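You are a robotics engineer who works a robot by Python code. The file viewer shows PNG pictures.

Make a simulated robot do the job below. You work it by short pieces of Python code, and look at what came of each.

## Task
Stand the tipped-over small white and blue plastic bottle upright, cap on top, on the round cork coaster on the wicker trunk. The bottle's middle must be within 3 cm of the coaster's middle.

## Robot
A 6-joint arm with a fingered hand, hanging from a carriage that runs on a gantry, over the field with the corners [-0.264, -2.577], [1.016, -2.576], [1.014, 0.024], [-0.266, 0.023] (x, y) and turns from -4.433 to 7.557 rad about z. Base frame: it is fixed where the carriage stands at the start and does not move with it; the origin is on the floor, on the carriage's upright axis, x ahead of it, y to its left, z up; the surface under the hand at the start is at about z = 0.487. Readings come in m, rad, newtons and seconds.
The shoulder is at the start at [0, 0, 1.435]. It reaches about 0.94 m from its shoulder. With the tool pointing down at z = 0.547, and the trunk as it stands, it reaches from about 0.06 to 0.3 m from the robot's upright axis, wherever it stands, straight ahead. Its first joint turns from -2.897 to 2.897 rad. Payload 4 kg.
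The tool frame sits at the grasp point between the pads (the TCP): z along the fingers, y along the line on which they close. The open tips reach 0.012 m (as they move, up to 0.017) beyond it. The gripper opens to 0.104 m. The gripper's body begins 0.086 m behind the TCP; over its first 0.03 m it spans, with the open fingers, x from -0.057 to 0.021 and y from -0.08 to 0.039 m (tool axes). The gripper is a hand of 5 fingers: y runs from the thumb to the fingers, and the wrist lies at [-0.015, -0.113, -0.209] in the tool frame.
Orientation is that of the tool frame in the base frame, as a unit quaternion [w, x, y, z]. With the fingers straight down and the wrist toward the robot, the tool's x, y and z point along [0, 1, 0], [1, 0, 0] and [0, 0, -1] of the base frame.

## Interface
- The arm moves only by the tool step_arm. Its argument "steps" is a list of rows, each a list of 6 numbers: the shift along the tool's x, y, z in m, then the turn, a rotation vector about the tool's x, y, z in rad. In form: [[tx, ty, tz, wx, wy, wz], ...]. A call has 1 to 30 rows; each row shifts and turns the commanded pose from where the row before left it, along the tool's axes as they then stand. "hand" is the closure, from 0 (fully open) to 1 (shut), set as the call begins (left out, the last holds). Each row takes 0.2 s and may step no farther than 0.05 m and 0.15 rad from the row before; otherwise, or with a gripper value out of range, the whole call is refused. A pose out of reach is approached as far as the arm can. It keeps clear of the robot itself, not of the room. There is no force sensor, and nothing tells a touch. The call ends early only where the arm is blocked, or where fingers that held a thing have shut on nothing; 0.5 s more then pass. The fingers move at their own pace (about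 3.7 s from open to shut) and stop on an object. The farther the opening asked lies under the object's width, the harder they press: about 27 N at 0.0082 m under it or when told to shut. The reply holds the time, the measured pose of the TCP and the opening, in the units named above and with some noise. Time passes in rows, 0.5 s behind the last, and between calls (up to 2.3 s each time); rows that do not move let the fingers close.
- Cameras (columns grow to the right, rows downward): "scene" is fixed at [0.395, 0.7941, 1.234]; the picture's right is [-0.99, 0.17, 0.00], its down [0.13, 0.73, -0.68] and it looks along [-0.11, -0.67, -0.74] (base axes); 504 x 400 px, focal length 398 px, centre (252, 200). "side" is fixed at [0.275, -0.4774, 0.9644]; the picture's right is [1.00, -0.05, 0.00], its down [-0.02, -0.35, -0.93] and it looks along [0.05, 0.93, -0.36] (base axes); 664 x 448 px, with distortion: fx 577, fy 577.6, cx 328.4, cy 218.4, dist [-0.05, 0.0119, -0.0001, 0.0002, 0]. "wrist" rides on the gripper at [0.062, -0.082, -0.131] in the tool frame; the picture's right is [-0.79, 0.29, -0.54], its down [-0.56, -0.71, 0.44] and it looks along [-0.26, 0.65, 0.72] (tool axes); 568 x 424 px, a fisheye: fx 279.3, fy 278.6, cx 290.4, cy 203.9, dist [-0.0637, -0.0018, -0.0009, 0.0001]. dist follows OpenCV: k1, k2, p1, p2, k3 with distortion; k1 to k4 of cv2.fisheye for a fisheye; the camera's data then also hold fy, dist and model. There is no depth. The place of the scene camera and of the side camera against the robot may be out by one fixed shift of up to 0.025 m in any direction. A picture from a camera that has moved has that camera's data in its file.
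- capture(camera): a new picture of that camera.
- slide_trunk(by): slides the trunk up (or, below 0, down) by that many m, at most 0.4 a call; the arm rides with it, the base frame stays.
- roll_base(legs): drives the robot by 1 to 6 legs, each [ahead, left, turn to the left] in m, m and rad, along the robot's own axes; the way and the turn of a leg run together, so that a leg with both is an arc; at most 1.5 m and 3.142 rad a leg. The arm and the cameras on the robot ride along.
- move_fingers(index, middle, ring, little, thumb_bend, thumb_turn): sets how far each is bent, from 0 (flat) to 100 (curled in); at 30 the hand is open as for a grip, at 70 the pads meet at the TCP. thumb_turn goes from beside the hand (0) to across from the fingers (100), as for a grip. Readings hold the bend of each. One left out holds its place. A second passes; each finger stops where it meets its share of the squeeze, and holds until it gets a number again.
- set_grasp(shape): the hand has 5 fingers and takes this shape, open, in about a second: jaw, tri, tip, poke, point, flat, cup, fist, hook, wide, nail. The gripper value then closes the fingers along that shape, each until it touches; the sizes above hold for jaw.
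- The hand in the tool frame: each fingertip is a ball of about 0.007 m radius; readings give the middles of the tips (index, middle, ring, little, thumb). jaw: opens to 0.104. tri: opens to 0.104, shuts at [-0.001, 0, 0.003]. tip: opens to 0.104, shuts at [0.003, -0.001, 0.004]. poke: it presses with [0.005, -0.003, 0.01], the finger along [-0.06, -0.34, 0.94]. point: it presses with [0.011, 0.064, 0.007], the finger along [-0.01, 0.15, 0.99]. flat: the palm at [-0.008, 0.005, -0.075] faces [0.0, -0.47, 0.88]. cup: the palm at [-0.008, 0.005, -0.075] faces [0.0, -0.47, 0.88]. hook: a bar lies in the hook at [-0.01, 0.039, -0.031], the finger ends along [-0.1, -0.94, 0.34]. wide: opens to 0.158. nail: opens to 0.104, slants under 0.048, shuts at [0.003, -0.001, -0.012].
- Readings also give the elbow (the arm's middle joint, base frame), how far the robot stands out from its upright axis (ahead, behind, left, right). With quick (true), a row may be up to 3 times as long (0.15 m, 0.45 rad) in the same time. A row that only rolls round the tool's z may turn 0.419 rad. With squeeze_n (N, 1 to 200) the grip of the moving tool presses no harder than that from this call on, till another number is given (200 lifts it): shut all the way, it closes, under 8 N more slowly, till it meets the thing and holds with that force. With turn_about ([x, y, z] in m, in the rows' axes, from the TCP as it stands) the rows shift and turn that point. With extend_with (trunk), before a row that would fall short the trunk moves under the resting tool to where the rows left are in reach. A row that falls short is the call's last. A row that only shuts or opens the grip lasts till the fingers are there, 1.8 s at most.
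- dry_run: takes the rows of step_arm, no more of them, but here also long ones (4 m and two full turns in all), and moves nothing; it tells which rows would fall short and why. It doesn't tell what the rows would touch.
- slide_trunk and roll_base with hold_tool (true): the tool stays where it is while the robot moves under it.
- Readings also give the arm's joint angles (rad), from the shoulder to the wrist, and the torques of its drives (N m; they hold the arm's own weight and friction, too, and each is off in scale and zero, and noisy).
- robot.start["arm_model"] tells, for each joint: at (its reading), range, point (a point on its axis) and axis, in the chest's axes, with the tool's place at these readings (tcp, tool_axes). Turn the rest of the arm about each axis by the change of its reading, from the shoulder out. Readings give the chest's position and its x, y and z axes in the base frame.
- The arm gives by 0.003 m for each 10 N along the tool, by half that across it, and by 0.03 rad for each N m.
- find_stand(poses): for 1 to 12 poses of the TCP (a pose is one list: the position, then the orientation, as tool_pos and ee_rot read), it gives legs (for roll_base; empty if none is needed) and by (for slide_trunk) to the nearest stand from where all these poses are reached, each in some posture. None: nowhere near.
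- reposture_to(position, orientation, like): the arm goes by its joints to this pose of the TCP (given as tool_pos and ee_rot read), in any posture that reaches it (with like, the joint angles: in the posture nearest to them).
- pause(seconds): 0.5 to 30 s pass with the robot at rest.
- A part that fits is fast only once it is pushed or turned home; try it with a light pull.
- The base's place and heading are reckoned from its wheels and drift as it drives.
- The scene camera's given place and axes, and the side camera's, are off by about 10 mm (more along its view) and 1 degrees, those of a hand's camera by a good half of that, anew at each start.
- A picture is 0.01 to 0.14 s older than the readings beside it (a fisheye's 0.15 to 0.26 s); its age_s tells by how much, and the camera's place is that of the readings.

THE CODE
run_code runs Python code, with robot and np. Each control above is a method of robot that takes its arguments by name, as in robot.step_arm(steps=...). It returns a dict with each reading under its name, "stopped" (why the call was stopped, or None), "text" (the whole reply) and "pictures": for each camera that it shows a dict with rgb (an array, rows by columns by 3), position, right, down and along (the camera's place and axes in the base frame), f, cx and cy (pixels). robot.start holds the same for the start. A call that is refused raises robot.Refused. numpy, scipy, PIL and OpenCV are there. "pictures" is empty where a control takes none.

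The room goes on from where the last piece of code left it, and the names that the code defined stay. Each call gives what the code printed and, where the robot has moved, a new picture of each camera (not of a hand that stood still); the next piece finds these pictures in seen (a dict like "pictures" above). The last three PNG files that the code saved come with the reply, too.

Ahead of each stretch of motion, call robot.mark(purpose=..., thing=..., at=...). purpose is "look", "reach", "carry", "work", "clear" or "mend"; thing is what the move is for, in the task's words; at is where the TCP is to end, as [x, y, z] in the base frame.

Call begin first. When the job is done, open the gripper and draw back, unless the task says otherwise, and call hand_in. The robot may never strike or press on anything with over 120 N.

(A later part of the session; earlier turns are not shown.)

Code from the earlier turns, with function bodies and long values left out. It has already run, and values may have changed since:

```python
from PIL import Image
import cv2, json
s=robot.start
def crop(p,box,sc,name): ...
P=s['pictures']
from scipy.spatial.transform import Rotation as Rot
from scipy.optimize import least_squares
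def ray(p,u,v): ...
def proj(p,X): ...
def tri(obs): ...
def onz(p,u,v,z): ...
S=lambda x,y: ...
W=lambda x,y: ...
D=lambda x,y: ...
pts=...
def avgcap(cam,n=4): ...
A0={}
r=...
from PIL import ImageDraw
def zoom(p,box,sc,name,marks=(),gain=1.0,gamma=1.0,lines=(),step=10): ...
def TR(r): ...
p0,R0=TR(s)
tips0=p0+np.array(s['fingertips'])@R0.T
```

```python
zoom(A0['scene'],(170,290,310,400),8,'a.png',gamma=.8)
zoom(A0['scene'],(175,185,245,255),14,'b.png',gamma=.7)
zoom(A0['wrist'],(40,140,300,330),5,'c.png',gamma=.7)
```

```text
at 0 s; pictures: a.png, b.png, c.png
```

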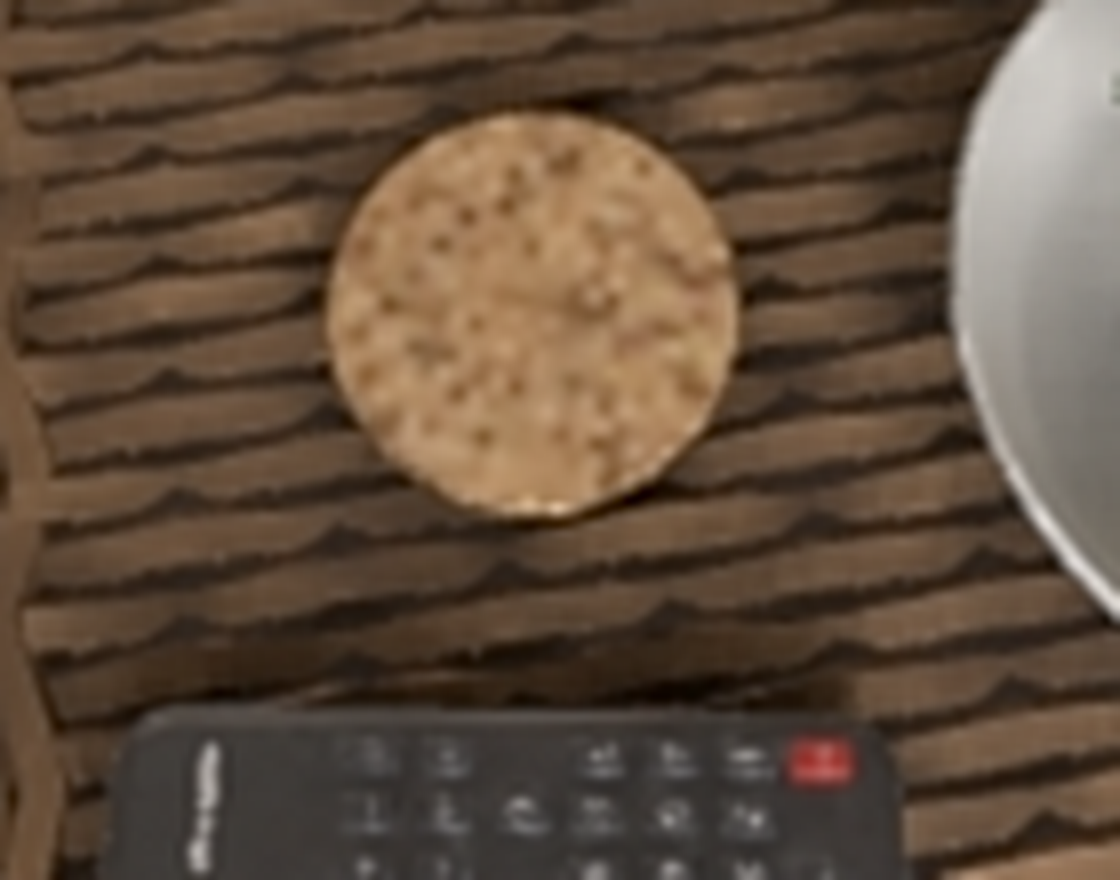

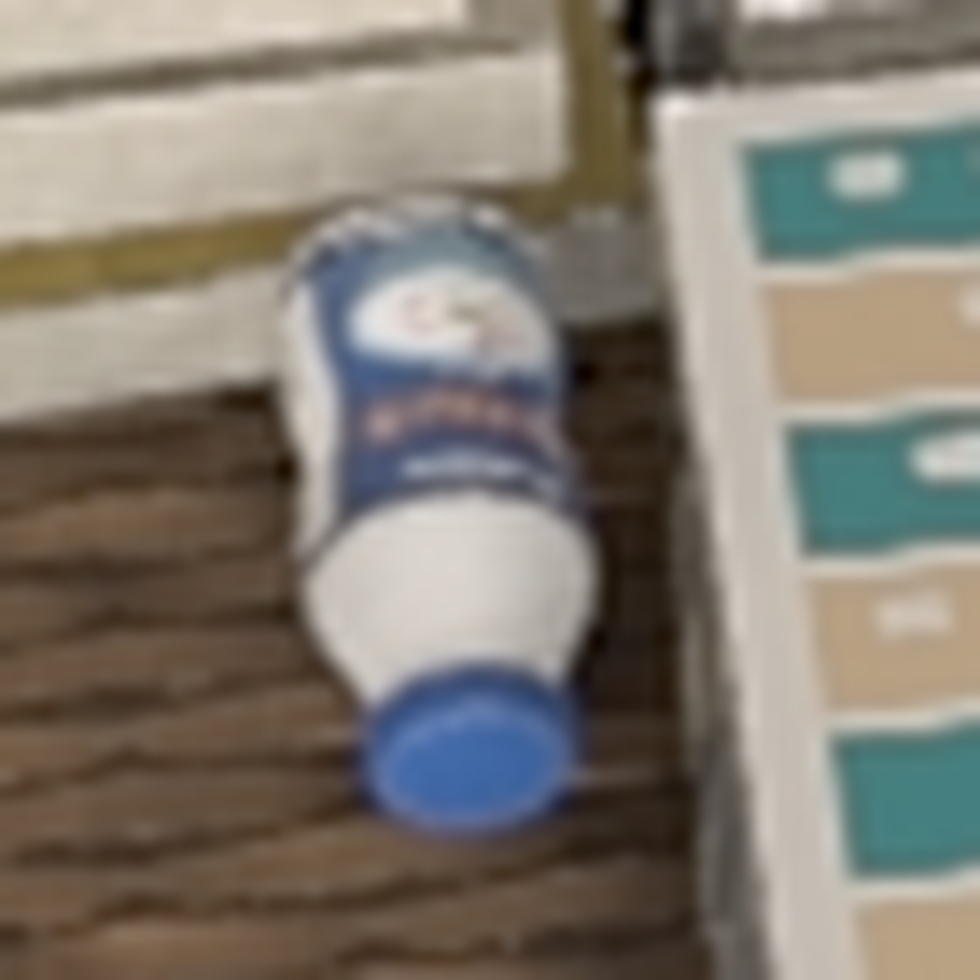

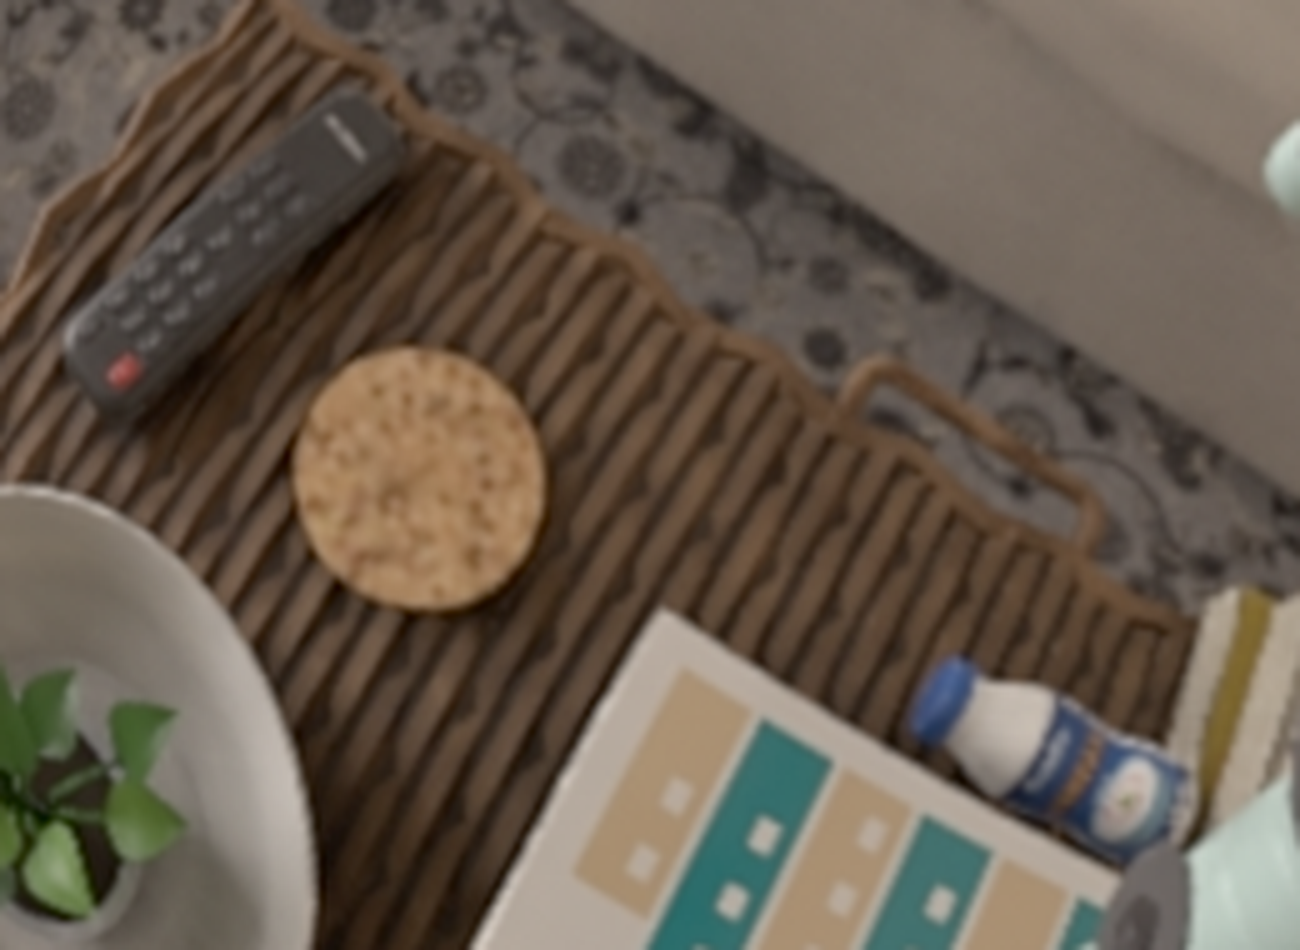

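```python
def Z(cam,x0,y0,sc): return lambda x,y:(cam,x0+x/sc-.5,y0+y/sc-.5)
S=Z('scene',140,110,6); D=Z('side',120,200,4); W=Z('w0',90,240,5)
S2=Z('scene',170,290,8); W2=Z('w0',40,140,5); S3=Z('scene',175,185,14)
obs={
'GB_pp':[S(553,942),D(903,254),W(413,104)],
'GB_pm':[S(491,491),D(949,540)],
'GB_mm':[S(1169,427),D(66,569)],
'GB_mp':[S(1338,851),D(201,272),W(72,812)],
'g1':[S(581,525),D(840,509)],
'g2':[S(771,506),D(606,515),W(777,657)],
'g3':[S(834,499),D(527,517),W(753,719)],
'g4':[S(618,645),W(690,404)],
'g5':[S(880,617),W(577,664)],
'g6':[S(666,777),W(514,336)],
'g7':[S(872,754),W(419,535)],
'g8':[S(586,903),W(435,167)],
'QI_pp':[S(530,457),D(899,586)],
'QI_pm':[S(438,133),W(1349,589)],
'q1':[S(1023,355),D(187,665)],
'q2':[S(798,390),D(520,637),W(911,767)],
'q3':[S(909,374),D(360,651),W(879,878)],
'q4':[S(681,409),D(690,626),W(946,645)],
'B_mp':[S(404,414),D(1056,513)],
'B_pp':[S(126,448),D(1406,491)],
'B_pm':[S(110,156),D(1632,885)],
'B_mm':[S(364,132),D(1177,916),W(1370,495)],
'Bsp':[S(246,299),D(1298,640)],
'B2_mp':[S(447,470),D(1003,571)],
'red':[S2(821,760),D(781,140),W2(123,370)],
'coaster':[S2(533,312),W2(419,476),D(900,265)],
'capend':[S3(468,765),W(679,198)],
'label':[S3(463,316),W(873,303)],
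}
Sh=Z('scene',200,60,8);Dh=Z('side',240,0,8);Wh=Z('w0',220,130,4)
known=[(tips0[0],Sh(213,622),1),(tips0[4],Sh(808,528),1),(tips0[4],Dh(163,560),1),(tips0[3],Dh(885,452),1),(tips0[2],Dh(888,555),1.5),
(tips0[0],Wh(325,180),1.5),(tips0[1],Wh(422,248),1.5),(tips0[2],Wh(515,298),2),(tips0[4],Wh(150,865),2.5)]
views={'scene':A0['scene'],'side':A0['side'],'w0':A0['wrist']}
def corr(p,x,shift=np.zeros(3)):
    M=np.stack([p['right'],p['down'],p['along']],1)
    U,_,Vt=np.linalg.svd(M); M=U@Vt
    M2=M@Rot.from_rotvec(x[3:6]).as_matrix()
    q=dict(p); q['position']=np.array(p['position'])+M@x[:3]+shift
    q['right'],q['down'],q['along']=M2.T; return q
def camsof(x):
    return {k:(corr(v,x[0:6],x[18:21]) if k.startswith('scene') else corr(v,x[6:12],x[21:24]) if k.startswith('side') else corr(v,x[12:18])) for k,v in views.items()}
planes=[['GB_pp','GB_pm','GB_mm','GB_mp','g1','g2','g3','g4','g5','g6','g7','g8'],['QI_pp','QI_pm','q1','q2','q3','q4'],['B_mp','B_pp','B_pm','B_mm','Bsp']]
def BA():
    names=list(obs)
    X0=np.array([tri([(views[c],u,v) for c,u,v in obs[n]])[0] for n in names])
    sig=np.array([.006,.006,.012,.012,.012,.012]*2+[.004,.004,.006,.007,.007,.007]+[.012]*6)
    def res(x):
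        C=camsof(x); X=dict(zip(names,x[24:].reshape(-1,3))); r=[x[:24]/sig]
        for n in names:
            for c,u,v in obs[n]: r.append((proj(C[c],X[n])[0]-[u,v])/.4)
        for Xk,(c,u,v),sg in known: r.append((proj(C[c],Xk)[0]-[u,v])/sg)
        for pl in planes:
            z=np.array([X[n][2] for n in pl]); r.append((z-z.mean())/.0007)
        return np.concatenate(r)
    o=least_squares(res,np.r_[np.zeros(24),X0.ravel()],loss='soft_l1',f_scale=2,x_scale=.01)
    cov=np.linalg.inv(o.jac.T@o.jac); sd=np.sqrt(np.diag(cov))
    print('cost',o.cost,len(o.fun)-len(o.x)); print(o.x[:24].reshape(4,6))
    X=dict(zip(names,o.x[24:].reshape(-1,3))); C=camsof(o.x)
    for i,n in enumerate(names): print(n,X[n],sd[24+3*i:27+3*i],[np.round(np.linalg.norm(proj(C[c],X[n])[0]-[u,v]),1).item() for c,u,v in obs[n]])
    for Xk,(c,u,v),sg in known: print(c,proj(C[c],Xk)[0]-[u,v])
    return o.x[:24],X,C
xc,X,C=BA()
```

```text
cost 28.688360747408144 89
[[-0.0035 -0.0031 -0.0013 -0.0226  0.013  -0.0218]
 [ 0.0038  0.0016  0.0041 -0.0116 -0.001   0.0086]
 [-0.0011  0.0055  0.0061 -0.004   0.0047  0.0026]
 [ 0.0135 -0.0114  0.0099  0.0185  0.0008 -0.0076]]
GB_pp [0.3662 0.3529 0.5518] [0.0012 0.0016 0.003 ] [0.4, 0.4, 0.8]
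GB_pm [0.3634 0.1451 0.5521] [0.0013 0.0023 0.003 ] [0.2, 0.1]
GB_mm [0.0871 0.1474 0.5514] [0.0024 0.0026 0.003 ] [0.3, 0.2]
GB_mp [0.0881 0.3556 0.5515] [0.0023 0.0019 0.003 ] [0.4, 0.1, 0.2]
g1 [0.3303 0.1667 0.5516] [0.0012 0.0022 0.003 ] [0.1, 0.1]
g2 [0.255  0.1676 0.5518] [0.0013 0.0021 0.003 ] [0.2, 0.1, 0.0]
g3 [0.2298 0.1677 0.5519] [0.0014 0.0021 0.003 ] [0.2, 0.2, 0.2]
g4 [0.3254 0.2283 0.5518] [0.0012 0.0017 0.003 ] [0.1, 0.1]
g5 [0.2251 0.2295 0.5518] [0.0014 0.0018 0.003 ] [0.2, 0.1]
g6 [0.3172 0.2903 0.5517] [0.0011 0.0015 0.003 ] [0.0, 0.0]
g7 [0.2418 0.2911 0.5517] [0.0013 0.0015 0.003 ] [0.1, 0.1]
g8 [0.3529 0.3376 0.5516] [0.0012 0.0015 0.003 ] [0.3, 0.3]
QI_pp [0.3459 0.1254 0.5494] [0.0014 0.0024 0.003 ] [0.2, 0.1]
QI_pm [ 0.3619 -0.0809  0.5497] [0.0022 0.0042 0.0031] [0.1, 0.1]
q1 [0.1348 0.097  0.5497] [0.0022 0.0027 0.003 ] [0.2, 0.1]
q2 [0.2317 0.1046 0.5501] [0.0016 0.0025 0.003 ] [0.1, 0.1, 0.0]
q3 [0.1847 0.1011 0.5497] [0.0019 0.0026 0.003 ] [0.2, 0.1, 0.1]
q4 [0.2819 0.1078 0.5497] [0.0014 0.0024 0.003 ] [0.2, 0.1, 0.1]
B_mp [0.3933 0.121  0.5762] [0.0015 0.0025 0.0028] [0.3, 0.2]
B_pp [0.5015 0.1247 0.5765] [0.0021 0.0026 0.0028] [0.3, 0.1]
B_pm [ 0.5059 -0.0516  0.5764] [0.0026 0.0038 0.0029] [0.3, 0.1]
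B_mm [ 0.3967 -0.0536  0.5763] [0.0021 0.0036 0.0029] [0.3, 0.1, 0.4]
Bsp [0.4503 0.0499 0.5772] [0.0019 0.003  0.0028] [0.7, 0.3]
B2_mp [0.3787 0.1294 0.5505] [0.0014 0.0024 0.003 ] [0.2, 0.1]
red [0.3238 0.5745 0.5082] [0.0018 0.0028 0.0036] [0.1, 0.2, 0.3]
coaster [0.3722 0.4567 0.4947] [0.0016 0.0021 0.0036] [0.6, 0.7, 0.6]
capend [0.4056 0.2502 0.5122] [0.0016 0.0021 0.0042] [0.7, 0.6]
label [0.3988 0.1721 0.5318] [0.0016 0.0025 0.0041] [0.4, 0.3]
scene [-0.1736 -0.5254]
scene [-0.4513 -0.3196]
side [-0.4255  0.0966]
side [-0.5102  0.6696]
side [0.0009 0.3518]
w0 [ 0.4711 -0.7004]
w0 [-0.1469 -0.272 ]
w0 [-0.4375  1.4727]
w0 [-0.2897 -1.4455]
at 0 s; pictures: none, as the robot has not moved
```

```python
def oz(o,z): return onz(C[o[0]],o[1],o[2],z)
for n,o in dict(L1=S3(280,340),L2=S3(300,500),L3=S3(300,580),R1=S3(560,320),R2=S3(580,470),R3=S3(597,570),cl=S3(362,760),cr=S3(580,735)).items(): print(n,oz(o,.510))
print('bottom top',oz(S3(410,190),.531))
print('lower book corners',oz(S(528,1028),.487),oz(S(527,975),.52),oz(D(923,321),.52), oz(S(497,650),.52),oz(S3(665,320),.487))
print('blue stack bottom',oz(S(118,648),.487),oz(S(490,588),.487))
print('trunk edge',[oz(o,.487) for o in (S(160,700),S(165,900),S2(25,500),S(55,810),S(62,1060))])
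print('coaster rim',[oz(o,.494) for o in (S2(328,312),S2(740,312),S2(533,110),S2(533,518))])
print('remote',[oz(o,.507) for o in (S2(140,715),S2(885,720))])
print('bowl',oz(S2(952,270),.55),oz(D(690,130),.55))
def bottle_lines(p,b,ax,prof):
    ax=ax/np.linalg.norm(ax); e1=np.cross(ax,[0.3,0.2,1]); e1/=np.linalg.norm(e1); e2=np.cross(ax,e1)
    t=np.linspace(0,2*np.pi,40)
    return [proj(p,b+ax*h+r*(np.outer(np.cos(t),e1)+np.outer(np.sin(t),e2))) for h,r in prof]
prof=[(0,.019),(.006,.0232),(.02,.0232),(.045,.0218),(.066,.0228),(.086,.014),(.088,.016),(.098,.016)]
b0=np.array([.4035,.152,.510]);ax0=np.array([.02,1,0])
zoom(A0['scene'],(175,185,245,255),14,'a.png',gamma=.7,lines=bottle_lines(C['scene'],b0,ax0,prof))
zoom(A0['wrist'],(210,260,295,325),12,'b.png',gamma=.7,lines=bottle_lines(C['w0'],b0,ax0,prof))
zoom(A0['side'],(345,295,415,365),12,'c.png',gamma=.7,lines=bottle_lines(C['side'],b0,ax0,prof))
```

```text
L1 [0.4305 0.1535 0.51  ]
L2 [0.4296 0.189  0.51  ]
L3 [0.4308 0.2059 0.51  ]
R1 [0.3825 0.1559 0.51  ]
R2 [0.3826 0.1893 0.51  ]
R3 [0.382  0.2109 0.51  ]
cl [0.4235 0.2439 0.51  ]
cr [0.3883 0.244  0.51  ]
bottom top [0.4057 0.1411 0.531 ]
lower book corners [0.3749 0.3464 0.487 ] [0.3743 0.3444 0.52  ] [0.3742 0.3551 0.52  ] [0.3681 0.1988 0.52  ] [0.3632 0.139  0.487 ]
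blue stack bottom [0.5175 0.1494 0.487 ] [0.3653 0.1392 0.487 ]
trunk edge [array([0.5014, 0.1785, 0.487 ]), array([0.5017, 0.273 , 0.487 ]), array([0.4961, 0.4819, 0.487 ]), array([0.5421, 0.226 , 0.487 ]), array([0.539 , 0.3346, 0.487 ])]
coaster rim [array([0.421 , 0.4499, 0.494 ]), array([0.3214, 0.4652, 0.494 ]), array([0.3642, 0.4044, 0.494 ]), array([0.3783, 0.5071, 0.494 ])]
remote [array([0.4705, 0.5413, 0.507 ]), array([0.3079, 0.5679, 0.507 ])]
bowl [0.2782 0.4863 0.55  ] [0.2805 0.4899 0.55  ]
at 0 s; pictures: a.png, b.png, c.png
```

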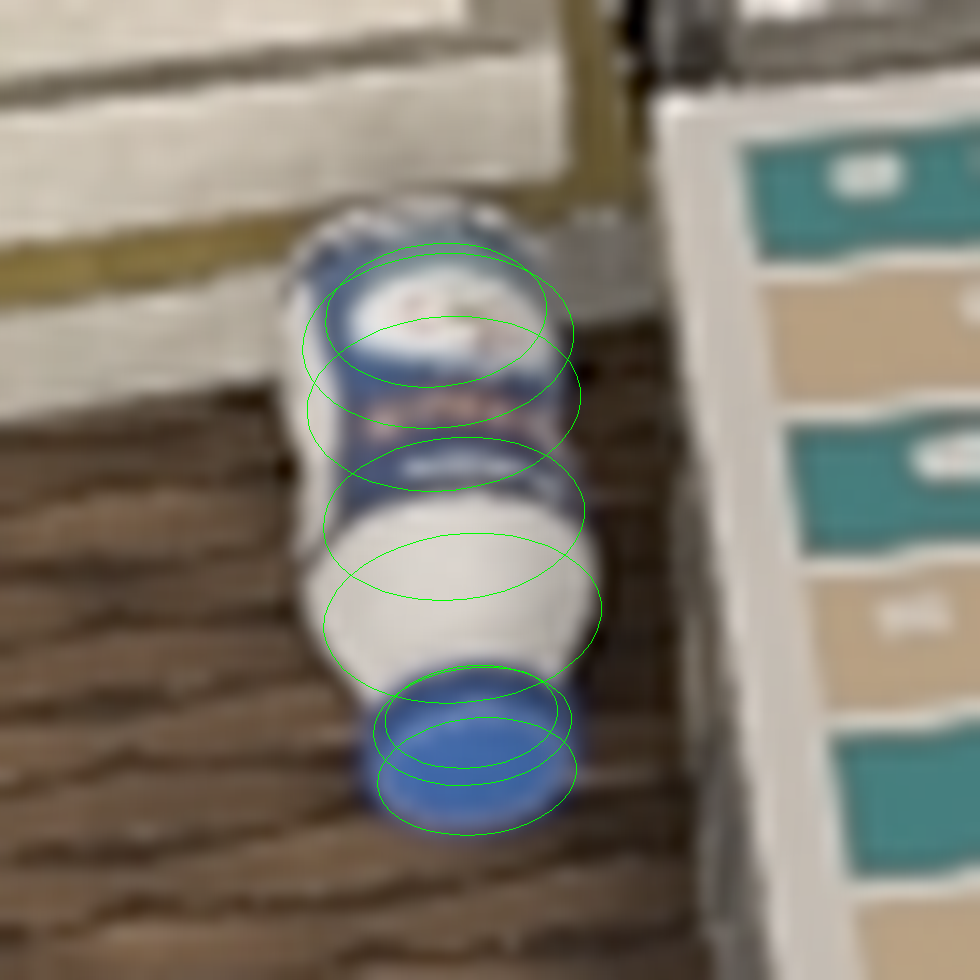

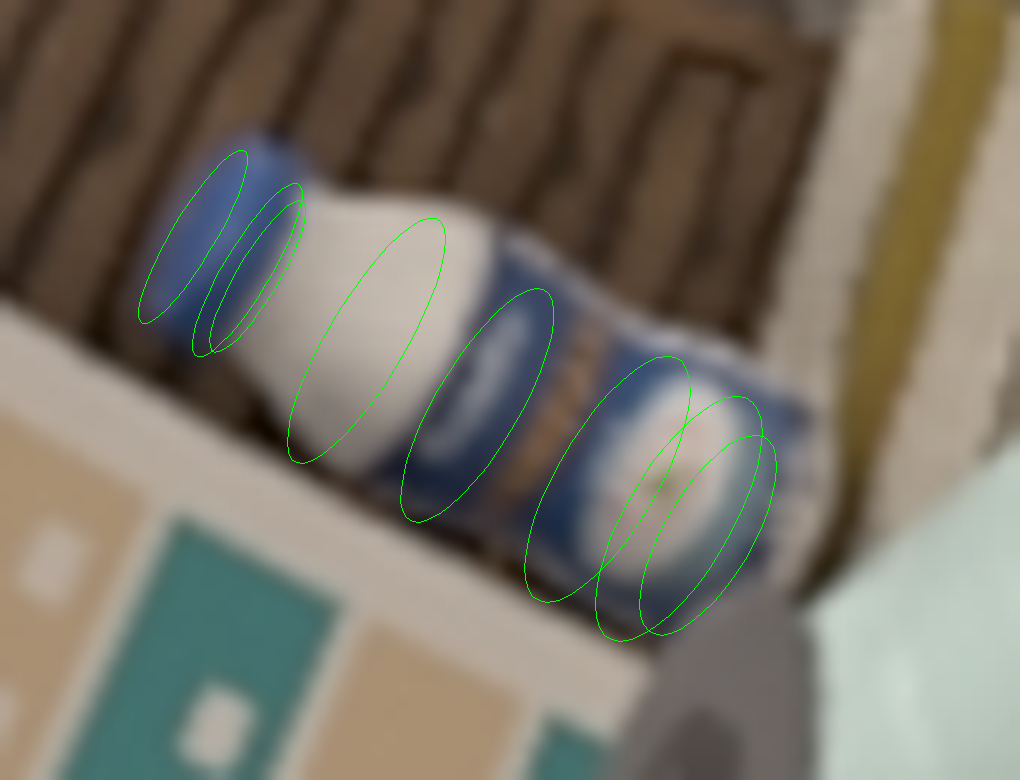

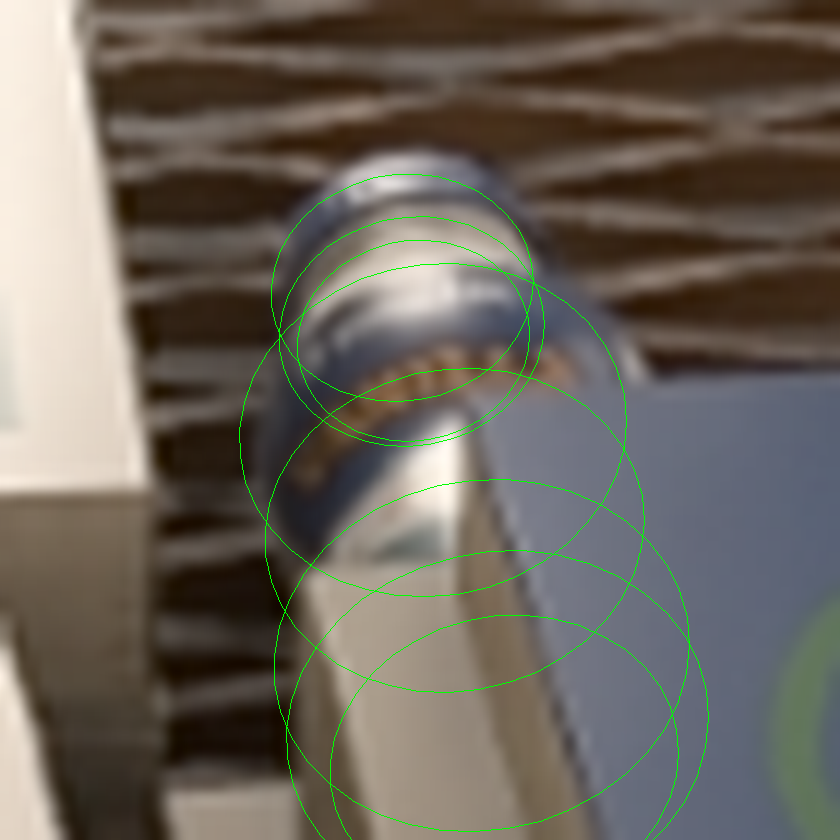

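```python
prof=[(0,.021),(.005,.0243),(.018,.0243),(.037,.022),(.058,.0243),(.066,.0243),(.091,.0155),(.094,.0178),(.104,.0175)]
b0=np.array([.4062,.1455,.5117]);ax0=np.array([-.003,1,0])
zoom(A0['scene'],(175,185,245,255),14,'a.png',gamma=.7,lines=bottle_lines(C['scene'],b0,ax0,prof))
zoom(A0['wrist'],(210,260,295,325),12,'b.png',gamma=.7,lines=bottle_lines(C['w0'],b0,ax0,prof))
zoom(A0['side'],(345,295,415,365),12,'c.png',gamma=.7,lines=bottle_lines(C['side'],b0,ax0,prof))
# hand joints, in tool frame
def ony(o,y):
    a,d=ray(C[o[0]],o[1],o[2]); return a+d*(y-a[1])/d[1]
for n,o in dict(th_tip=Dh(163,560),th_ip=Dh(197,415),th_ip_edge=Dh(147,415),th_mp=Dh(257,207),th_mp_edge=Dh(193,207),th_end=Dh(155,597),nail=Dh(110,555),thmeta_out=Dh(228,0),thmeta_in=Dh(410,0)).items(): print(n,(ony(o,.305)-p0)@R0)
print('th_cmc',(ony(Sh(705,115),.31)-p0)@R0)
for n,o in dict(dip=Sh(245,570),pip=Sh(290,455),mcp=Sh(360,230)).items(): print(n,(ony(o,.319)-p0)@R0)
AM=s['arm_model']
at=np.array(AM['at']);rng=np.array(AM['range']);JP=np.array(AM['point']);JA=np.array(AM['axis'])
def fk(q,full=False):
    R=np.eye(3);t=np.zeros(3);pts=[]
    for i in range(7):
        pts.append(R@JP[i]+t)
        if i==2: continue
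        Ri=Rot.from_rotvec(JA[i]/np.linalg.norm(JA[i])*(q[i]-at[i])).as_matrix()
        t=t+R@(JP[i]-Ri@JP[i]); R=R@Ri
    p=R@np.array(AM['tcp'])+t; Rt=R@np.array(AM['tool_axes']).T
    return (p,Rt,np.array(pts)) if full else (p,Rt)
print(fk(at,True)); print(fk(np.zeros(7),True))
```

```text
th_tip [ 0.0003 -0.0579  0.0022]
th_ip [ 0.0002 -0.0513 -0.0208]
th_ip_edge [ 0.0002 -0.0594 -0.021 ]
th_mp [ 0.0001 -0.0402 -0.053 ]
th_mp_edge [ 0.0002 -0.0504 -0.0532]
th_end [ 0.0003 -0.0596  0.0082]
nail [ 0.0003 -0.0666  0.0012]
thmeta_out [ 0.0001 -0.0434 -0.0845]
thmeta_in [ 0.     -0.0147 -0.0841]
th_cmc [ 0.0051 -0.0285 -0.0919]
dip [ 0.0139  0.0526 -0.0098]
pip [ 0.0139  0.0441 -0.0349]
mcp [ 0.0139  0.032  -0.0802]
(array([ 0.3061,  0.3049, -0.5725]), array([[ 0.0001,  1.    ,  0.0001],
       [ 1.    , -0.0001,  0.0001],
       [ 0.0001,  0.0001, -1.    ]]), array([[ 0.    ,  0.    ,  0.1028],
       [ 0.    ,  0.    ,  0.    ],
       [ 0.0046,  0.012 , -0.112 ],
       [ 0.0284,  0.075 , -0.3691],
       [ 0.1165,  0.3076, -0.3651],
       [ 0.1926,  0.2899, -0.3633],
       [ 0.2347,  0.2899, -0.4192]]))
(array([-0.0352,  0.015 , -0.9353]), array([[ 0.0002,  0.7988, -0.6016],
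       [ 1.    , -0.0001,  0.0002],
       [ 0.    , -0.6016, -0.7988]]), array([[ 0.    ,  0.    ,  0.1028],
       [ 0.    ,  0.    ,  0.    ],
       [-0.    , -0.0001, -0.1127],
       [ 0.0376,  0.    , -0.3758],
       [-0.    ,  0.    , -0.6217],
       [ 0.    , -0.    , -0.6999],
       [ 0.    , -0.    , -0.7699]]))
at 0 s; pictures: a.png, b.png, c.png
```

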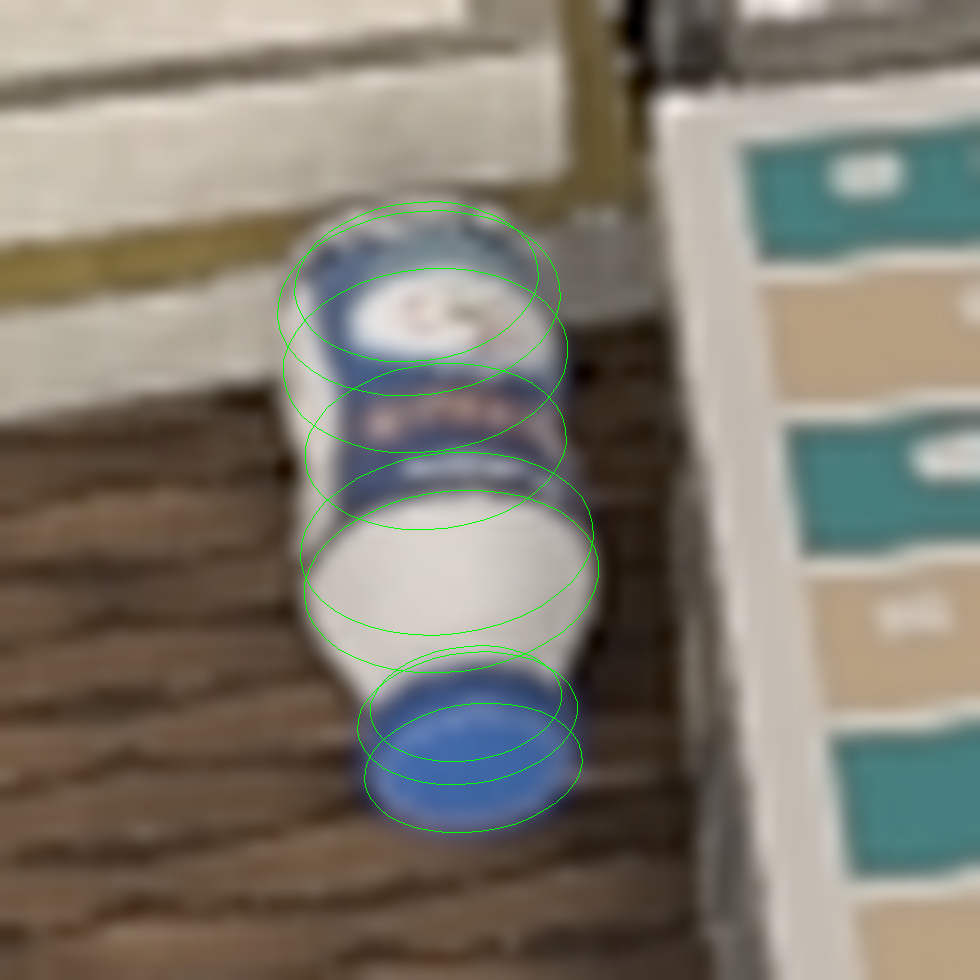

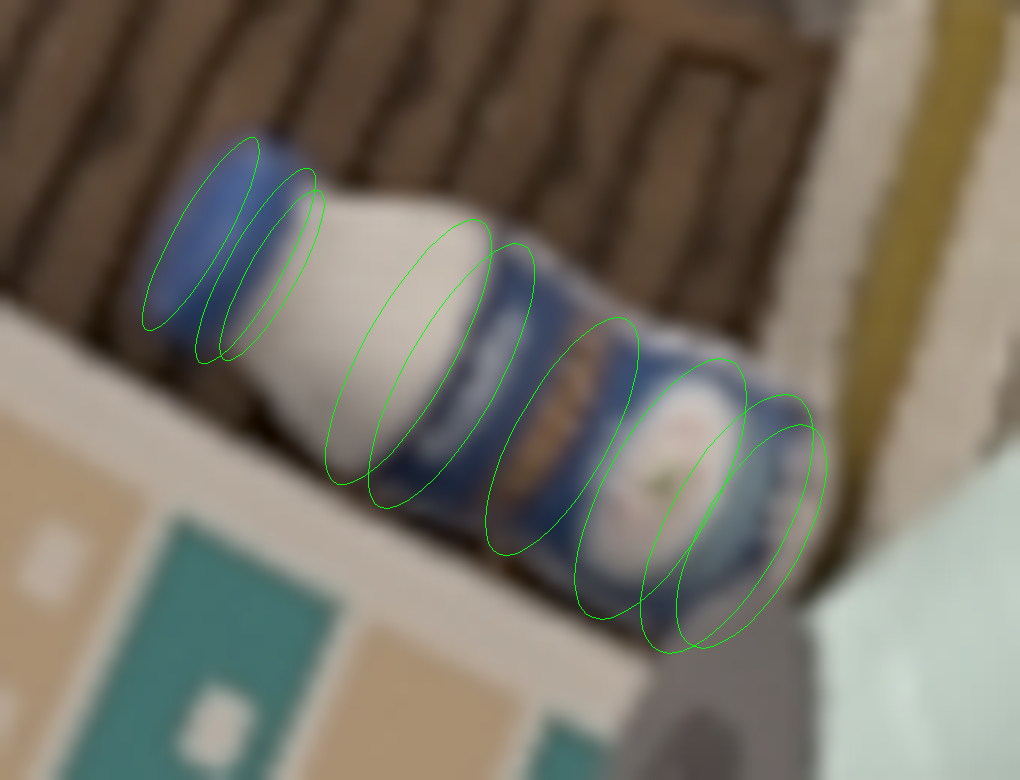

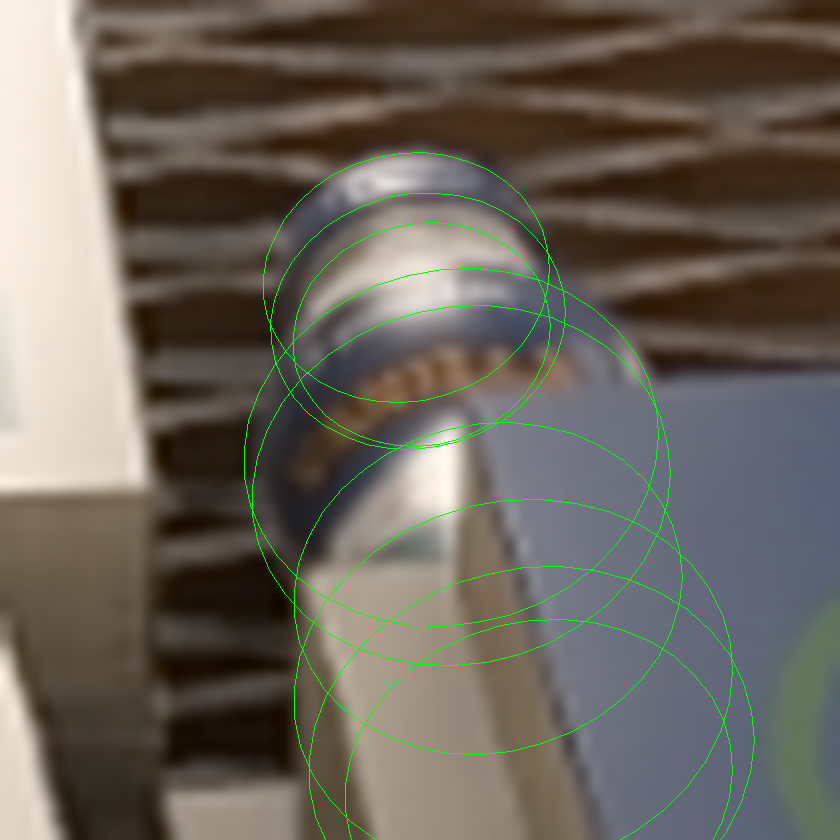

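```python
def Rg(a,b):
    a,b=np.radians([a,b]); u=np.array([0,1.,0]); ey=np.array([np.cos(b),0,-np.sin(b)]); n=np.array([-np.sin(b),0,-np.cos(b)])
    return np.stack([u*np.cos(a)+n*np.sin(a),ey,n*np.cos(a)-u*np.sin(a)],1)
def Rp(a,b,yaw): return Rot.from_euler('z',yaw,degrees=True).as_matrix()@Rot.from_euler('x',90,degrees=True).as_matrix()@Rg(a,b)
idx=[0,1,3,4,5,6]
def ik(p,R,chest,q0):
    def f(x):
        q=np.zeros(7);q[idx]=x; pp,RR=fk(q)
        return np.r_[pp+chest-p,.3*Rot.from_matrix(R.T@RR).as_rotvec()]
    o=least_squares(f,np.clip(np.array(q0)[idx],rng[idx,0]+1e-3,rng[idx,1]-1e-3),bounds=(rng[idx,0],rng[idx,1]),max_nfev=40)
    q=np.zeros(7);q[idx]=o.x; return q,np.linalg.norm(o.fun)
a,b=30,20
ct=np.array([0,0,.008])
G=np.array([.4062,.187,.5117]); PL=np.array([.3715,.4567,.494+.042])
print(np.linalg.det(Rg(a,b)))
for bx,by,dz in [(0,0,-.38),(.11,0,-.22),(.11,0,-.3),(.11,0,-.35),(.15,.02,-.24),(.2,.0,-.24),(.25,0,-.22),(.3,0,-.22),(.4,0,-.2)]:
    ch=np.array([bx,by,1.434+dz])
    qg,e=ik(G-Rg(a,b)@ct,Rg(a,b),ch,[-1,.2,0,1,.5,-1,0]); print((bx,by,dz),'grasp',qg.round(2),round(e,4))
    for yaw in(15,30,45):
        q,e=ik(PL-Rp(a,b,yaw)@ct,Rp(a,b,yaw),ch,[-1,.2,0,1,0,0,qg[6]]); print('      place',yaw,q.round(2),round(e,4))
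```

```text
1.0000000000000002
(0, 0, -0.38) grasp [-0.79  0.62  0.    0.81  1.47 -1.03 -0.9 ] 0.0519
      place 15 [-0.39  0.38  0.    1.02 -1.02 -0.32  1.07] 0.0
      place 30 [-0.36  0.8   0.    0.18 -1.17 -0.23  0.64] 0.0019
      place 45 [-0.37  0.87  0.    0.14 -1.27 -0.36  0.58] 0.0448
(0.11, 0, -0.22) grasp [-1.03  0.27  0.    0.94  1.3  -1.04 -0.44] 0.0
      place 15 [-0.53  0.44  0.    0.25 -0.83  0.17  0.56] 0.0049
      place 30 [-0.49  0.52  0.    0.22 -0.97 -0.05  0.45] 0.036
      place 45 [-0.49  0.6   0.    0.18 -1.06 -0.23  0.37] 0.0691
(0.11, 0, -0.3) grasp [-0.99  0.28  0.    1.1   1.47 -1.07 -0.7 ] 0.0461
      place 15 [-0.53  0.15  0.    1.08 -0.85 -0.19  0.95] 0.0
      place 30 [-0.46  0.42  0.    0.61 -1.11 -0.21  0.72] 0.0
      place 45 [-0.46  0.68  0.    0.17 -1.19 -0.27  0.45] 0.027
(0.11, 0, -0.35) grasp [-0.95  0.24  0.    1.26  1.47 -1.07 -0.79] 0.0871
      place 15 [-0.52  0.1   0.    1.32 -0.9  -0.32  1.11] 0.0
      place 30 [-0.45  0.32  0.    0.99 -1.18 -0.32  0.97] 0.0
      place 45 [-0.45  0.74  0.    0.16 -1.28 -0.3   0.52] 0.0029
(0.15, 0.02, -0.24) grasp [-1.1   0.16  0.    1.13  1.47 -1.08 -0.56] 0.0133
      place 15 [-0.54  0.13  0.    0.87 -0.82 -0.03  0.79] 0.0
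      place 30 [-0.46  0.48  0.    0.22 -1.05 -0.05  0.42] 0.0055
      place 45 [-0.47  0.57  0.    0.18 -1.14 -0.24  0.35] 0.0379
(0.2, 0.0, -0.24) grasp [-1.24  0.15  0.    1.09  1.47 -1.12 -0.42] 0.0298
      place 15 [-0.72  0.03  0.    1.01 -0.67 -0.    0.88] 0.0
      place 30 [-0.59  0.29  0.    0.59 -0.99 -0.06  0.62] 0.0
      place 45 [-0.57  0.53  0.    0.2  -1.11 -0.16  0.38] 0.0234
(0.25, 0, -0.22) grasp [-1.41  0.11  0.    1.06  1.47 -1.18 -0.25] 0.0274
      place 15 [-0.88 -0.02  0.    1.   -0.54  0.09  0.92] 0.0
      place 30 [-0.69  0.2   0.    0.65 -0.91  0.01  0.63] 0.0
      place 45 [-0.65  0.47  0.    0.21 -1.07 -0.09  0.36] 0.0186
(0.3, 0, -0.22) grasp [-1.57  0.09  0.    1.04  1.47 -1.25 -0.09] 0.0396
      place 15 [-1.09 -0.1   0.    1.1  -0.35  0.13  1.03] 0.0
      place 30 [-0.83  0.07  0.    0.86 -0.8   0.02  0.75] 0.0
      place 45 [-0.73  0.42  0.    0.23 -1.05 -0.01  0.37] 0.0039
(0.4, 0, -0.2) grasp [-1.94  0.12  0.    0.93  1.47 -1.42  0.25] 0.032
      place 15 [-1.68 -0.11  0.    1.03  0.2   0.22  1.37] 0.0
      place 30 [-1.24 -0.04  0.    0.95 -0.46  0.19  0.93] 0.0
      place 45 [-1.01  0.18  0.    0.58 -0.87  0.09  0.59] 0.0
at 0 s; pictures: none, as the robot has not moved
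```

```python
boxes={'GBtop':([.087,.145,.52],[.3655,.355,.552]),'GBlow':([.09,.14,.487],[.372,.355,.52]),'B1':([.365,-.09,.487],[.518,.145,.52]),'B2':([.378,-.08,.52],[.515,.135,.551]),'B3':([.393,-.054,.55],[.505,.125,.577]),'QI':([.07,-.1,.487],[.36,.125,.55]),
'top':([.05,-.1,0],[.505,.68,.487]),'handle':([.5,.21,.44],[.55,.345,.49]),'coaster':([.322,.407,.487],[.422,.507,.494]),'remote':([.305,.54,.487],[.485,.62,.509]),'bowl':([.08,.39,.487],[.28,.59,.555]),'plant':([.12,.43,.5],[.25,.56,.64])}
def hand_spheres(w=.03):
    L=[]
    def seg(a,b,r1,r2,n=4):
        for t in np.linspace(0,1,n): L.append(np.r_[np.array(a)*(1-t)+np.array(b)*t,r1*(1-t)+r2*t])
    seg([-.031,.059,0],[-.031,.035,-.08],.007,.01); seg([-.055,.055,-.018],[-.05,.025,-.085],.007,.01)
    seg([-.05,.0,-.042],[-.05,.025,-.085],.008,.01); seg([-.05,.0,-.042],[-.05,-.02,-.06],.008,.008)
    seg([-.045,.022,-.088],[-.045,-.04,-.135],.016,.018); seg([.01,.025,-.088],[.005,-.04,-.135],.014,.018)
    seg([-.015,-.06,-.145],[-.015,-.113,-.209],.042,.045)
    L.append(np.r_[.062,-.082,-.131,.025])
    return np.array(L)
HS=hand_spheres()
def clear(p,R,HS=HS,skip=()):
    Pn=p+HS[:,:3]@R.T; out={}
    for k,(lo,hi) in boxes.items():
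        if k in skip: continue
        d=np.maximum(np.maximum(np.array(lo)-Pn,Pn-np.array(hi)),0); out[k]=float((np.linalg.norm(d,axis=1)-HS[:,3]).min())
    return sorted([(round(v,3),k) for k,v in out.items()])[:3]
for a in(25,30,35):
    for b in (15,25):
        print(a,b,'grasp',clear(G-Rg(a,b)@ct,Rg(a,b)))
    for yaw in(0,10,20,30): print('    ',yaw,clear(PL-Rp(a,20,yaw)@ct,Rp(a,20,yaw)))
for a,b,yaw in[(30,20,20),(27,22,18),(25,22,18)]:
  print(a,b,yaw)
  for bx in(.15,.25,.35,.45):
    for dz in(-.13,-.16,-.19,-.22):
        ch=np.array([bx,.015,1.434+dz])
        qg,e=ik(G-Rg(a,b)@ct,Rg(a,b),ch,[-1,.2,0,1,.5,-1,0])
        qu,e1=ik(G-Rg(a,b)@(ct+[0,0,.07]),Rg(a,b),ch,qg)
        q,e2=ik(PL-Rp(a,b,yaw)@ct,Rp(a,b,yaw),ch,[-1,.2,0,1,0,0,.8])
        if max(e,e2)<1e-4: print('  ',bx,dz,qg.round(2),qu[3:6].round(2),round(e1,3),q.round(2))
```

```text
25 15 grasp [(0.006, 'B2'), (0.01, 'B1'), (0.017, 'B3')]
25 25 grasp [(0.004, 'B1'), (0.006, 'B2'), (0.011, 'top')]
     0 [(-0.007, 'GBtop'), (0.003, 'top'), (0.01, 'coaster')]
     10 [(0.002, 'GBtop'), (0.003, 'top'), (0.011, 'coaster')]
     20 [(0.003, 'top'), (0.01, 'coaster'), (0.022, 'GBtop')]
     30 [(0.003, 'top'), (0.01, 'coaster'), (0.044, 'GBtop')]
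30 15 grasp [(0.01, 'B2'), (0.012, 'B1'), (0.021, 'B3')]
30 25 grasp [(0.009, 'B1'), (0.01, 'B2'), (0.013, 'top')]
     0 [(0.006, 'GBtop'), (0.007, 'top'), (0.012, 'GBlow')]
     10 [(0.007, 'top'), (0.011, 'GBtop'), (0.016, 'coaster')]
     20 [(0.007, 'top'), (0.014, 'coaster'), (0.027, 'GBtop')]
     30 [(0.007, 'top'), (0.013, 'coaster'), (0.046, 'remote')]
35 15 grasp [(0.014, 'B1'), (0.015, 'B2'), (0.025, 'B3')]
35 25 grasp [(0.013, 'B1'), (0.015, 'B2'), (0.015, 'top')]
     0 [(0.012, 'top'), (0.014, 'GBtop'), (0.015, 'GBlow')]
     10 [(0.012, 'top'), (0.018, 'coaster'), (0.021, 'GBtop')]
     20 [(0.012, 'top'), (0.017, 'coaster'), (0.033, 'GBtop')]
     30 [(0.012, 'top'), (0.015, 'coaster'), (0.047, 'remote')]
30 20 20
   0.15 -0.22 [-1.12  0.18  0.    1.07  1.43 -1.08 -0.49] [ 0.99  1.47 -1.08] 0.032 [-0.52  0.35  0.    0.39 -0.91  0.08  0.55]
   0.35 -0.16 [-1.8   0.04  0.    0.99  1.39 -1.34  0.22] [ 0.92  1.47 -1.29] 0.037 [-1.18  0.03  0.    0.67 -0.38  0.41  0.92]
   0.45 -0.16 [-2.15  0.08  0.    0.94  1.39 -1.51  0.52] [ 0.78  1.47 -1.46] 0.042 [-1.86  0.01  0.    0.71  0.3   0.41  1.48]
27 22 18
   0.25 -0.19 [-1.39  0.04  0.    1.15  1.44 -1.21 -0.22] [ 1.15  1.47 -1.2 ] 0.039 [-0.71  0.23  0.    0.4  -0.83  0.29  0.58]
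   0.35 -0.16 [-1.77 -0.02  0.    1.1   1.33 -1.35  0.25] [ 1.1   1.47 -1.31] 0.035 [-1.12  0.11  0.    0.48 -0.48  0.52  0.85]
   0.45 -0.16 [-2.14  0.01  0.    1.07  1.33 -1.52  0.59] [ 1.01  1.47 -1.47] 0.043 [-1.85  0.05  0.    0.6   0.3   0.52  1.53]
25 22 18
   0.45 -0.16 [-2.15 -0.02  0.    1.12  1.3  -1.51  0.64] [ 1.12  1.47 -1.47] 0.043 [-1.84  0.09  0.    0.49  0.31  0.61  1.57]
at 0 s; pictures: none, as the robot has not moved
```

```python
a,b,yaw=30,22,18
for bx in(0,.1,.2):
    for dz in(-.12,-.15,-.18,-.21,-.24):
        ch=np.array([bx,0,1.434+dz])
        qg,e=ik(G-Rg(a,b)@ct,Rg(a,b),ch,[-1,.2,0,1,.5,-1,0])
        qu,e1=ik(G-Rg(a,b)@ct+[.003,.015,.05],Rg(a,b),ch,qg)
        qv,e2=ik(G-Rg(a,b)@ct+[.003,.03,.09],Rg(a-8,b),ch,qg)
        print(bx,dz,qg.round(2),round(e,3),qu[3:6].round(2),round(e1,3),qv[3:6].round(2),round(e2,3))
    for dz in(-.22,-.26,-.3,-.34,-.38):
        ch=np.array([bx,0,1.434+dz])
        q,e2=ik(PL-Rp(a,b,yaw)@ct,Rp(a,b,yaw),ch,[-1,.2,0,1,0,0,.8]); print('     place',dz,q.round(2),round(e2,3))
```

```text
0 -0.12 [-0.73  0.59  0.    0.17  0.6  -0.62  0.06] 0.046 [ 0.14  0.68 -0.7 ] 0.022 [ 0.55  0.77 -0.94] 0.0
0 -0.15 [-0.74  0.63  0.    0.15  0.65 -0.67  0.03] 0.028 [ 0.12  0.73 -0.75] 0.006 [ 0.73  0.94 -1.04] 0.0
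0 -0.18 [-0.75  0.67  0.    0.14  0.7  -0.71 -0.01] 0.01 [ 0.46  0.93 -0.91] 0.0 [ 0.85  1.11 -1.1 ] 0.0
0 -0.21 [-0.77  0.59  0.    0.4   0.86 -0.86 -0.19] 0.0 [ 0.64  1.12 -0.99] 0.0 [ 0.93  1.3  -1.13] 0.0
0 -0.24 [-0.79  0.52  0.    0.63  1.04 -0.96 -0.41] 0.0 [ 0.76  1.29 -1.04] 0.0 [ 0.98  1.47 -1.15] 0.004
     place -0.22 [-0.43  0.58  0.    0.22 -0.85 -0.02  0.55] 0.059
     place -0.26 [-0.41  0.62  0.    0.22 -0.91 -0.05  0.57] 0.036
     place -0.3 [-0.39  0.66  0.    0.22 -0.97 -0.07  0.6 ] 0.014
     place -0.34 [-0.37  0.56  0.    0.54 -1.04 -0.2   0.79] 0.0
     place -0.38 [-0.37  0.47  0.    0.86 -1.1  -0.31  1.  ] 0.0
0.1 -0.12 [-0.92  0.52  0.    0.15  0.66 -0.69  0.23] 0.01 [ 0.56  0.92 -0.94] 0.0 [ 0.96  1.08 -1.1 ] 0.0
0.1 -0.15 [-0.95  0.4   0.    0.49  0.84 -0.87  0.02] 0.0 [ 0.75  1.11 -1.02] 0.0 [ 1.06  1.28 -1.14] 0.0
0.1 -0.18 [-0.97  0.33  0.    0.72  1.02 -0.98 -0.18] 0.0 [ 0.88  1.3  -1.07] 0.0 [ 1.12  1.47 -1.16] 0.004
0.1 -0.21 [-0.99  0.31  0.    0.86  1.2  -1.04 -0.38] 0.0 [ 0.96  1.47 -1.08] 0.003 [ 1.16  1.47 -1.17] 0.029
0.1 -0.24 [-1.    0.3   0.    0.97  1.39 -1.08 -0.59] 0.0 [ 0.96  1.47 -1.09] 0.029 [ 1.2   1.47 -1.17] 0.054
     place -0.22 [-0.5   0.48  0.    0.24 -0.88  0.08  0.52] 0.019
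     place -0.26 [-0.48  0.38  0.    0.54 -0.94 -0.05  0.68] 0.0
     place -0.3 [-0.48  0.25  0.    0.92 -0.96 -0.2   0.88] 0.0
     place -0.34 [-0.48  0.2   0.    1.15 -1.   -0.3   1.03] 0.0
     place -0.38 [-0.47  0.17  0.    1.32 -1.06 -0.38  1.17] 0.0
0.2 -0.12 [-1.2   0.24  0.    0.62  0.86 -0.98  0.24] 0.0 [ 0.85  1.16 -1.1 ] 0.0 [ 1.14  1.36 -1.19] 0.0
0.2 -0.15 [-1.22  0.18  0.    0.81  1.05 -1.07  0.04] 0.0 [ 0.96  1.38 -1.14] 0.0 [ 1.21  1.47 -1.2 ] 0.014
0.2 -0.18 [-1.24  0.16  0.    0.94  1.26 -1.12 -0.18] 0.0 [ 1.01  1.47 -1.15] 0.016 [ 1.28  1.47 -1.21] 0.04
0.2 -0.21 [-1.25  0.17  0.    1.04  1.47 -1.15 -0.4 ] 0.002 [ 1.03  1.47 -1.15] 0.043 [ 1.38  1.47 -1.21] 0.064
0.2 -0.24 [-1.22  0.16  0.    1.08  1.47 -1.15 -0.45] 0.029 [ 1.09  1.47 -1.15] 0.07 [ 1.5   1.47 -1.22] 0.088
     place -0.22 [-0.66  0.17  0.    0.73 -0.8   0.05  0.72] 0.0
     place -0.26 [-0.66  0.06  0.    1.05 -0.8  -0.1   0.87] 0.0
     place -0.3 [-0.66 -0.01  0.    1.27 -0.82 -0.21  0.99] 0.0
     place -0.34 [-0.65 -0.04  0.    1.45 -0.86 -0.31  1.1 ] 0.0
     place -0.38 [-0.64 -0.06  0.    1.6  -0.9  -0.4   1.21] 0.0
at 0 s; pictures: none, as the robot has not moved
```

```python
robot.mark(purpose="reach",thing="small white and blue plastic bottle",at=[0.409,0.191,0.518])
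r=robot.set_grasp(shape='tri'); print(r['text'])
r=robot.slide_trunk(by=-0.215); print(r['text'])
r1=r
```

```text
time: 0.9
tool_pos: [0.3065, 0.3049, 0.8623]
ee_rot: [0.001, 0.706, 0.708, 0.0]
grip_width: 0.1039
shape: tri
bend: [30.0, 30.0, 92.0, 92.0, 30.0, 98.0]
fingertips: [[0.0113, 0.0588, 0.003], [-0.0105, 0.0591, 0.0031], [-0.0259, -0.0069, -0.0501], [-0.0422, -0.0115, -0.0548], [0.0001, -0.0585, 0.0023]]
joint angles: [-1.21, 0.115, 0.0, 1.625, 1.436, -0.967, -0.279]
joint torques: [-1.24, 9.22, -0.87, 6.01, -0.56, 0.84, -0.01]
elbow: [0.0288, 0.0765, 1.0663]
trunk travel left (down, up): [-0.385, 0.213]
robot x, y, heading: [0.003, 0.0009, -0.006]
stands out: [0.382, 0.094, 0.384, 0.094]
chest position: [-0.0006, -0.0012, 1.434]
chest axes: [[1.0, 0.0, 0.0], [0.0, 1.0, 0.0], [0.0, 0.0, 1.0]]
time: 4.0
tool_pos: [0.308, 0.3061, 0.6461]
ee_rot: [0.0, 0.706, 0.708, 0.001]
grip_width: 0.1039
shape: tri
bend: [30.0, 30.0, 95.0, 96.0, 30.0, 98.0]
fingertips: [[0.0113, 0.0588, 0.003], [-0.0105, 0.0591, 0.0031], [-0.0249, -0.0077, -0.0551], [-0.0411, -0.0104, -0.0611], [-0.0007, -0.0602, 0.0024]]
joint angles: [-1.21, 0.115, 0.0, 1.625, 1.436, -0.967, -0.279]
joint torques: [-1.09, 8.75, -0.8, 5.76, -0.52, 0.89, 0.07]
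elbow: [0.028, 0.074, 0.8494]
trunk travel left (down, up): [-0.17, 0.428]
robot x, y, heading: [0.003, 0.0009, -0.006]
stands out: [0.382, 0.094, 0.384, 0.094]
chest position: [-0.0001, -0.0005, 1.2206]
chest axes: [[1.0, 0.0, 0.0], [0.0, 1.0, 0.0], [0.0, 0.0, 1.0]]
at 4 s; pictures: scene, wrist, side
```

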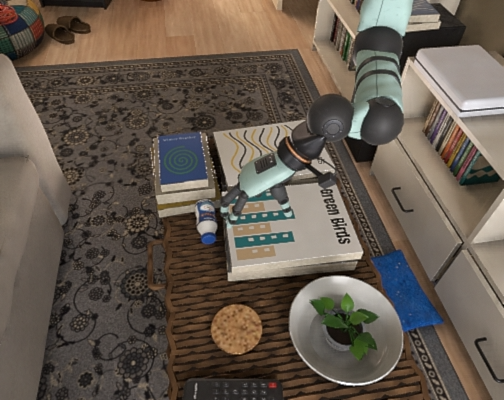

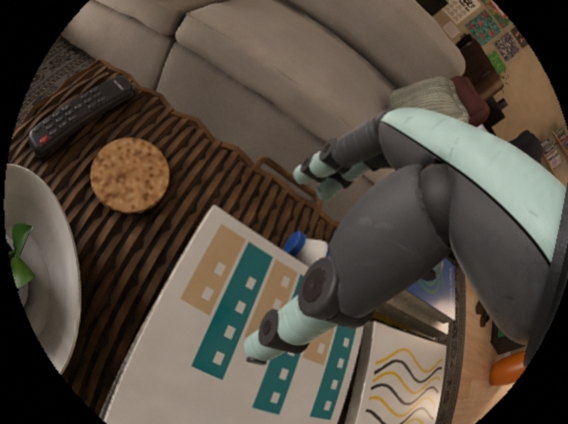

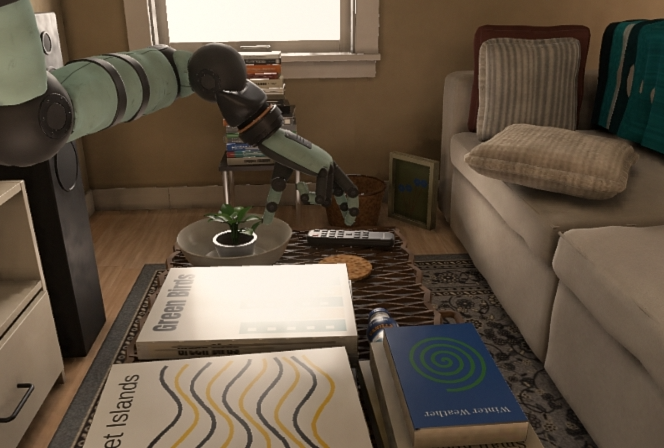

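```python
A1={}
for c in('scene','side','wrist'): A1[c],_=avgcap(c,3)
views['w1']=A1['wrist']; C=camsof(xc)
p1,R1=TR(r1); tips1=p1+np.array(r1['fingertips'])@R1.T
zoom(A1['scene'],(210,150,310,240),10,'a.png',proj(C['scene'],tips1))
zoom(A1['side'],(250,140,380,240),8,'b.png',proj(C['side'],tips1),gamma=.6)
zoom(A1['wrist'],(30,120,460,424),3,'c.png',np.r_[proj(C['w1'],tips1),proj(C['w1'],np.array(list(X.values())))],gamma=.7)
for p,(pp,RR) in((A0['wrist'],(p0,R0)),(A1['wrist'],(p1,R1))): print((p['position']-pp)@RR,p['along']@RR,p['right']@RR)
```

```text
[ 0.0606 -0.0825 -0.1302] [-0.2588  0.6448  0.7193] [-0.7899  0.2872 -0.5418]
[ 0.0607 -0.0842 -0.1326] [-0.2598  0.645   0.7186] [-0.7901  0.2859 -0.5423]
at 4 s; pictures: a.png, b.png, c.png
```

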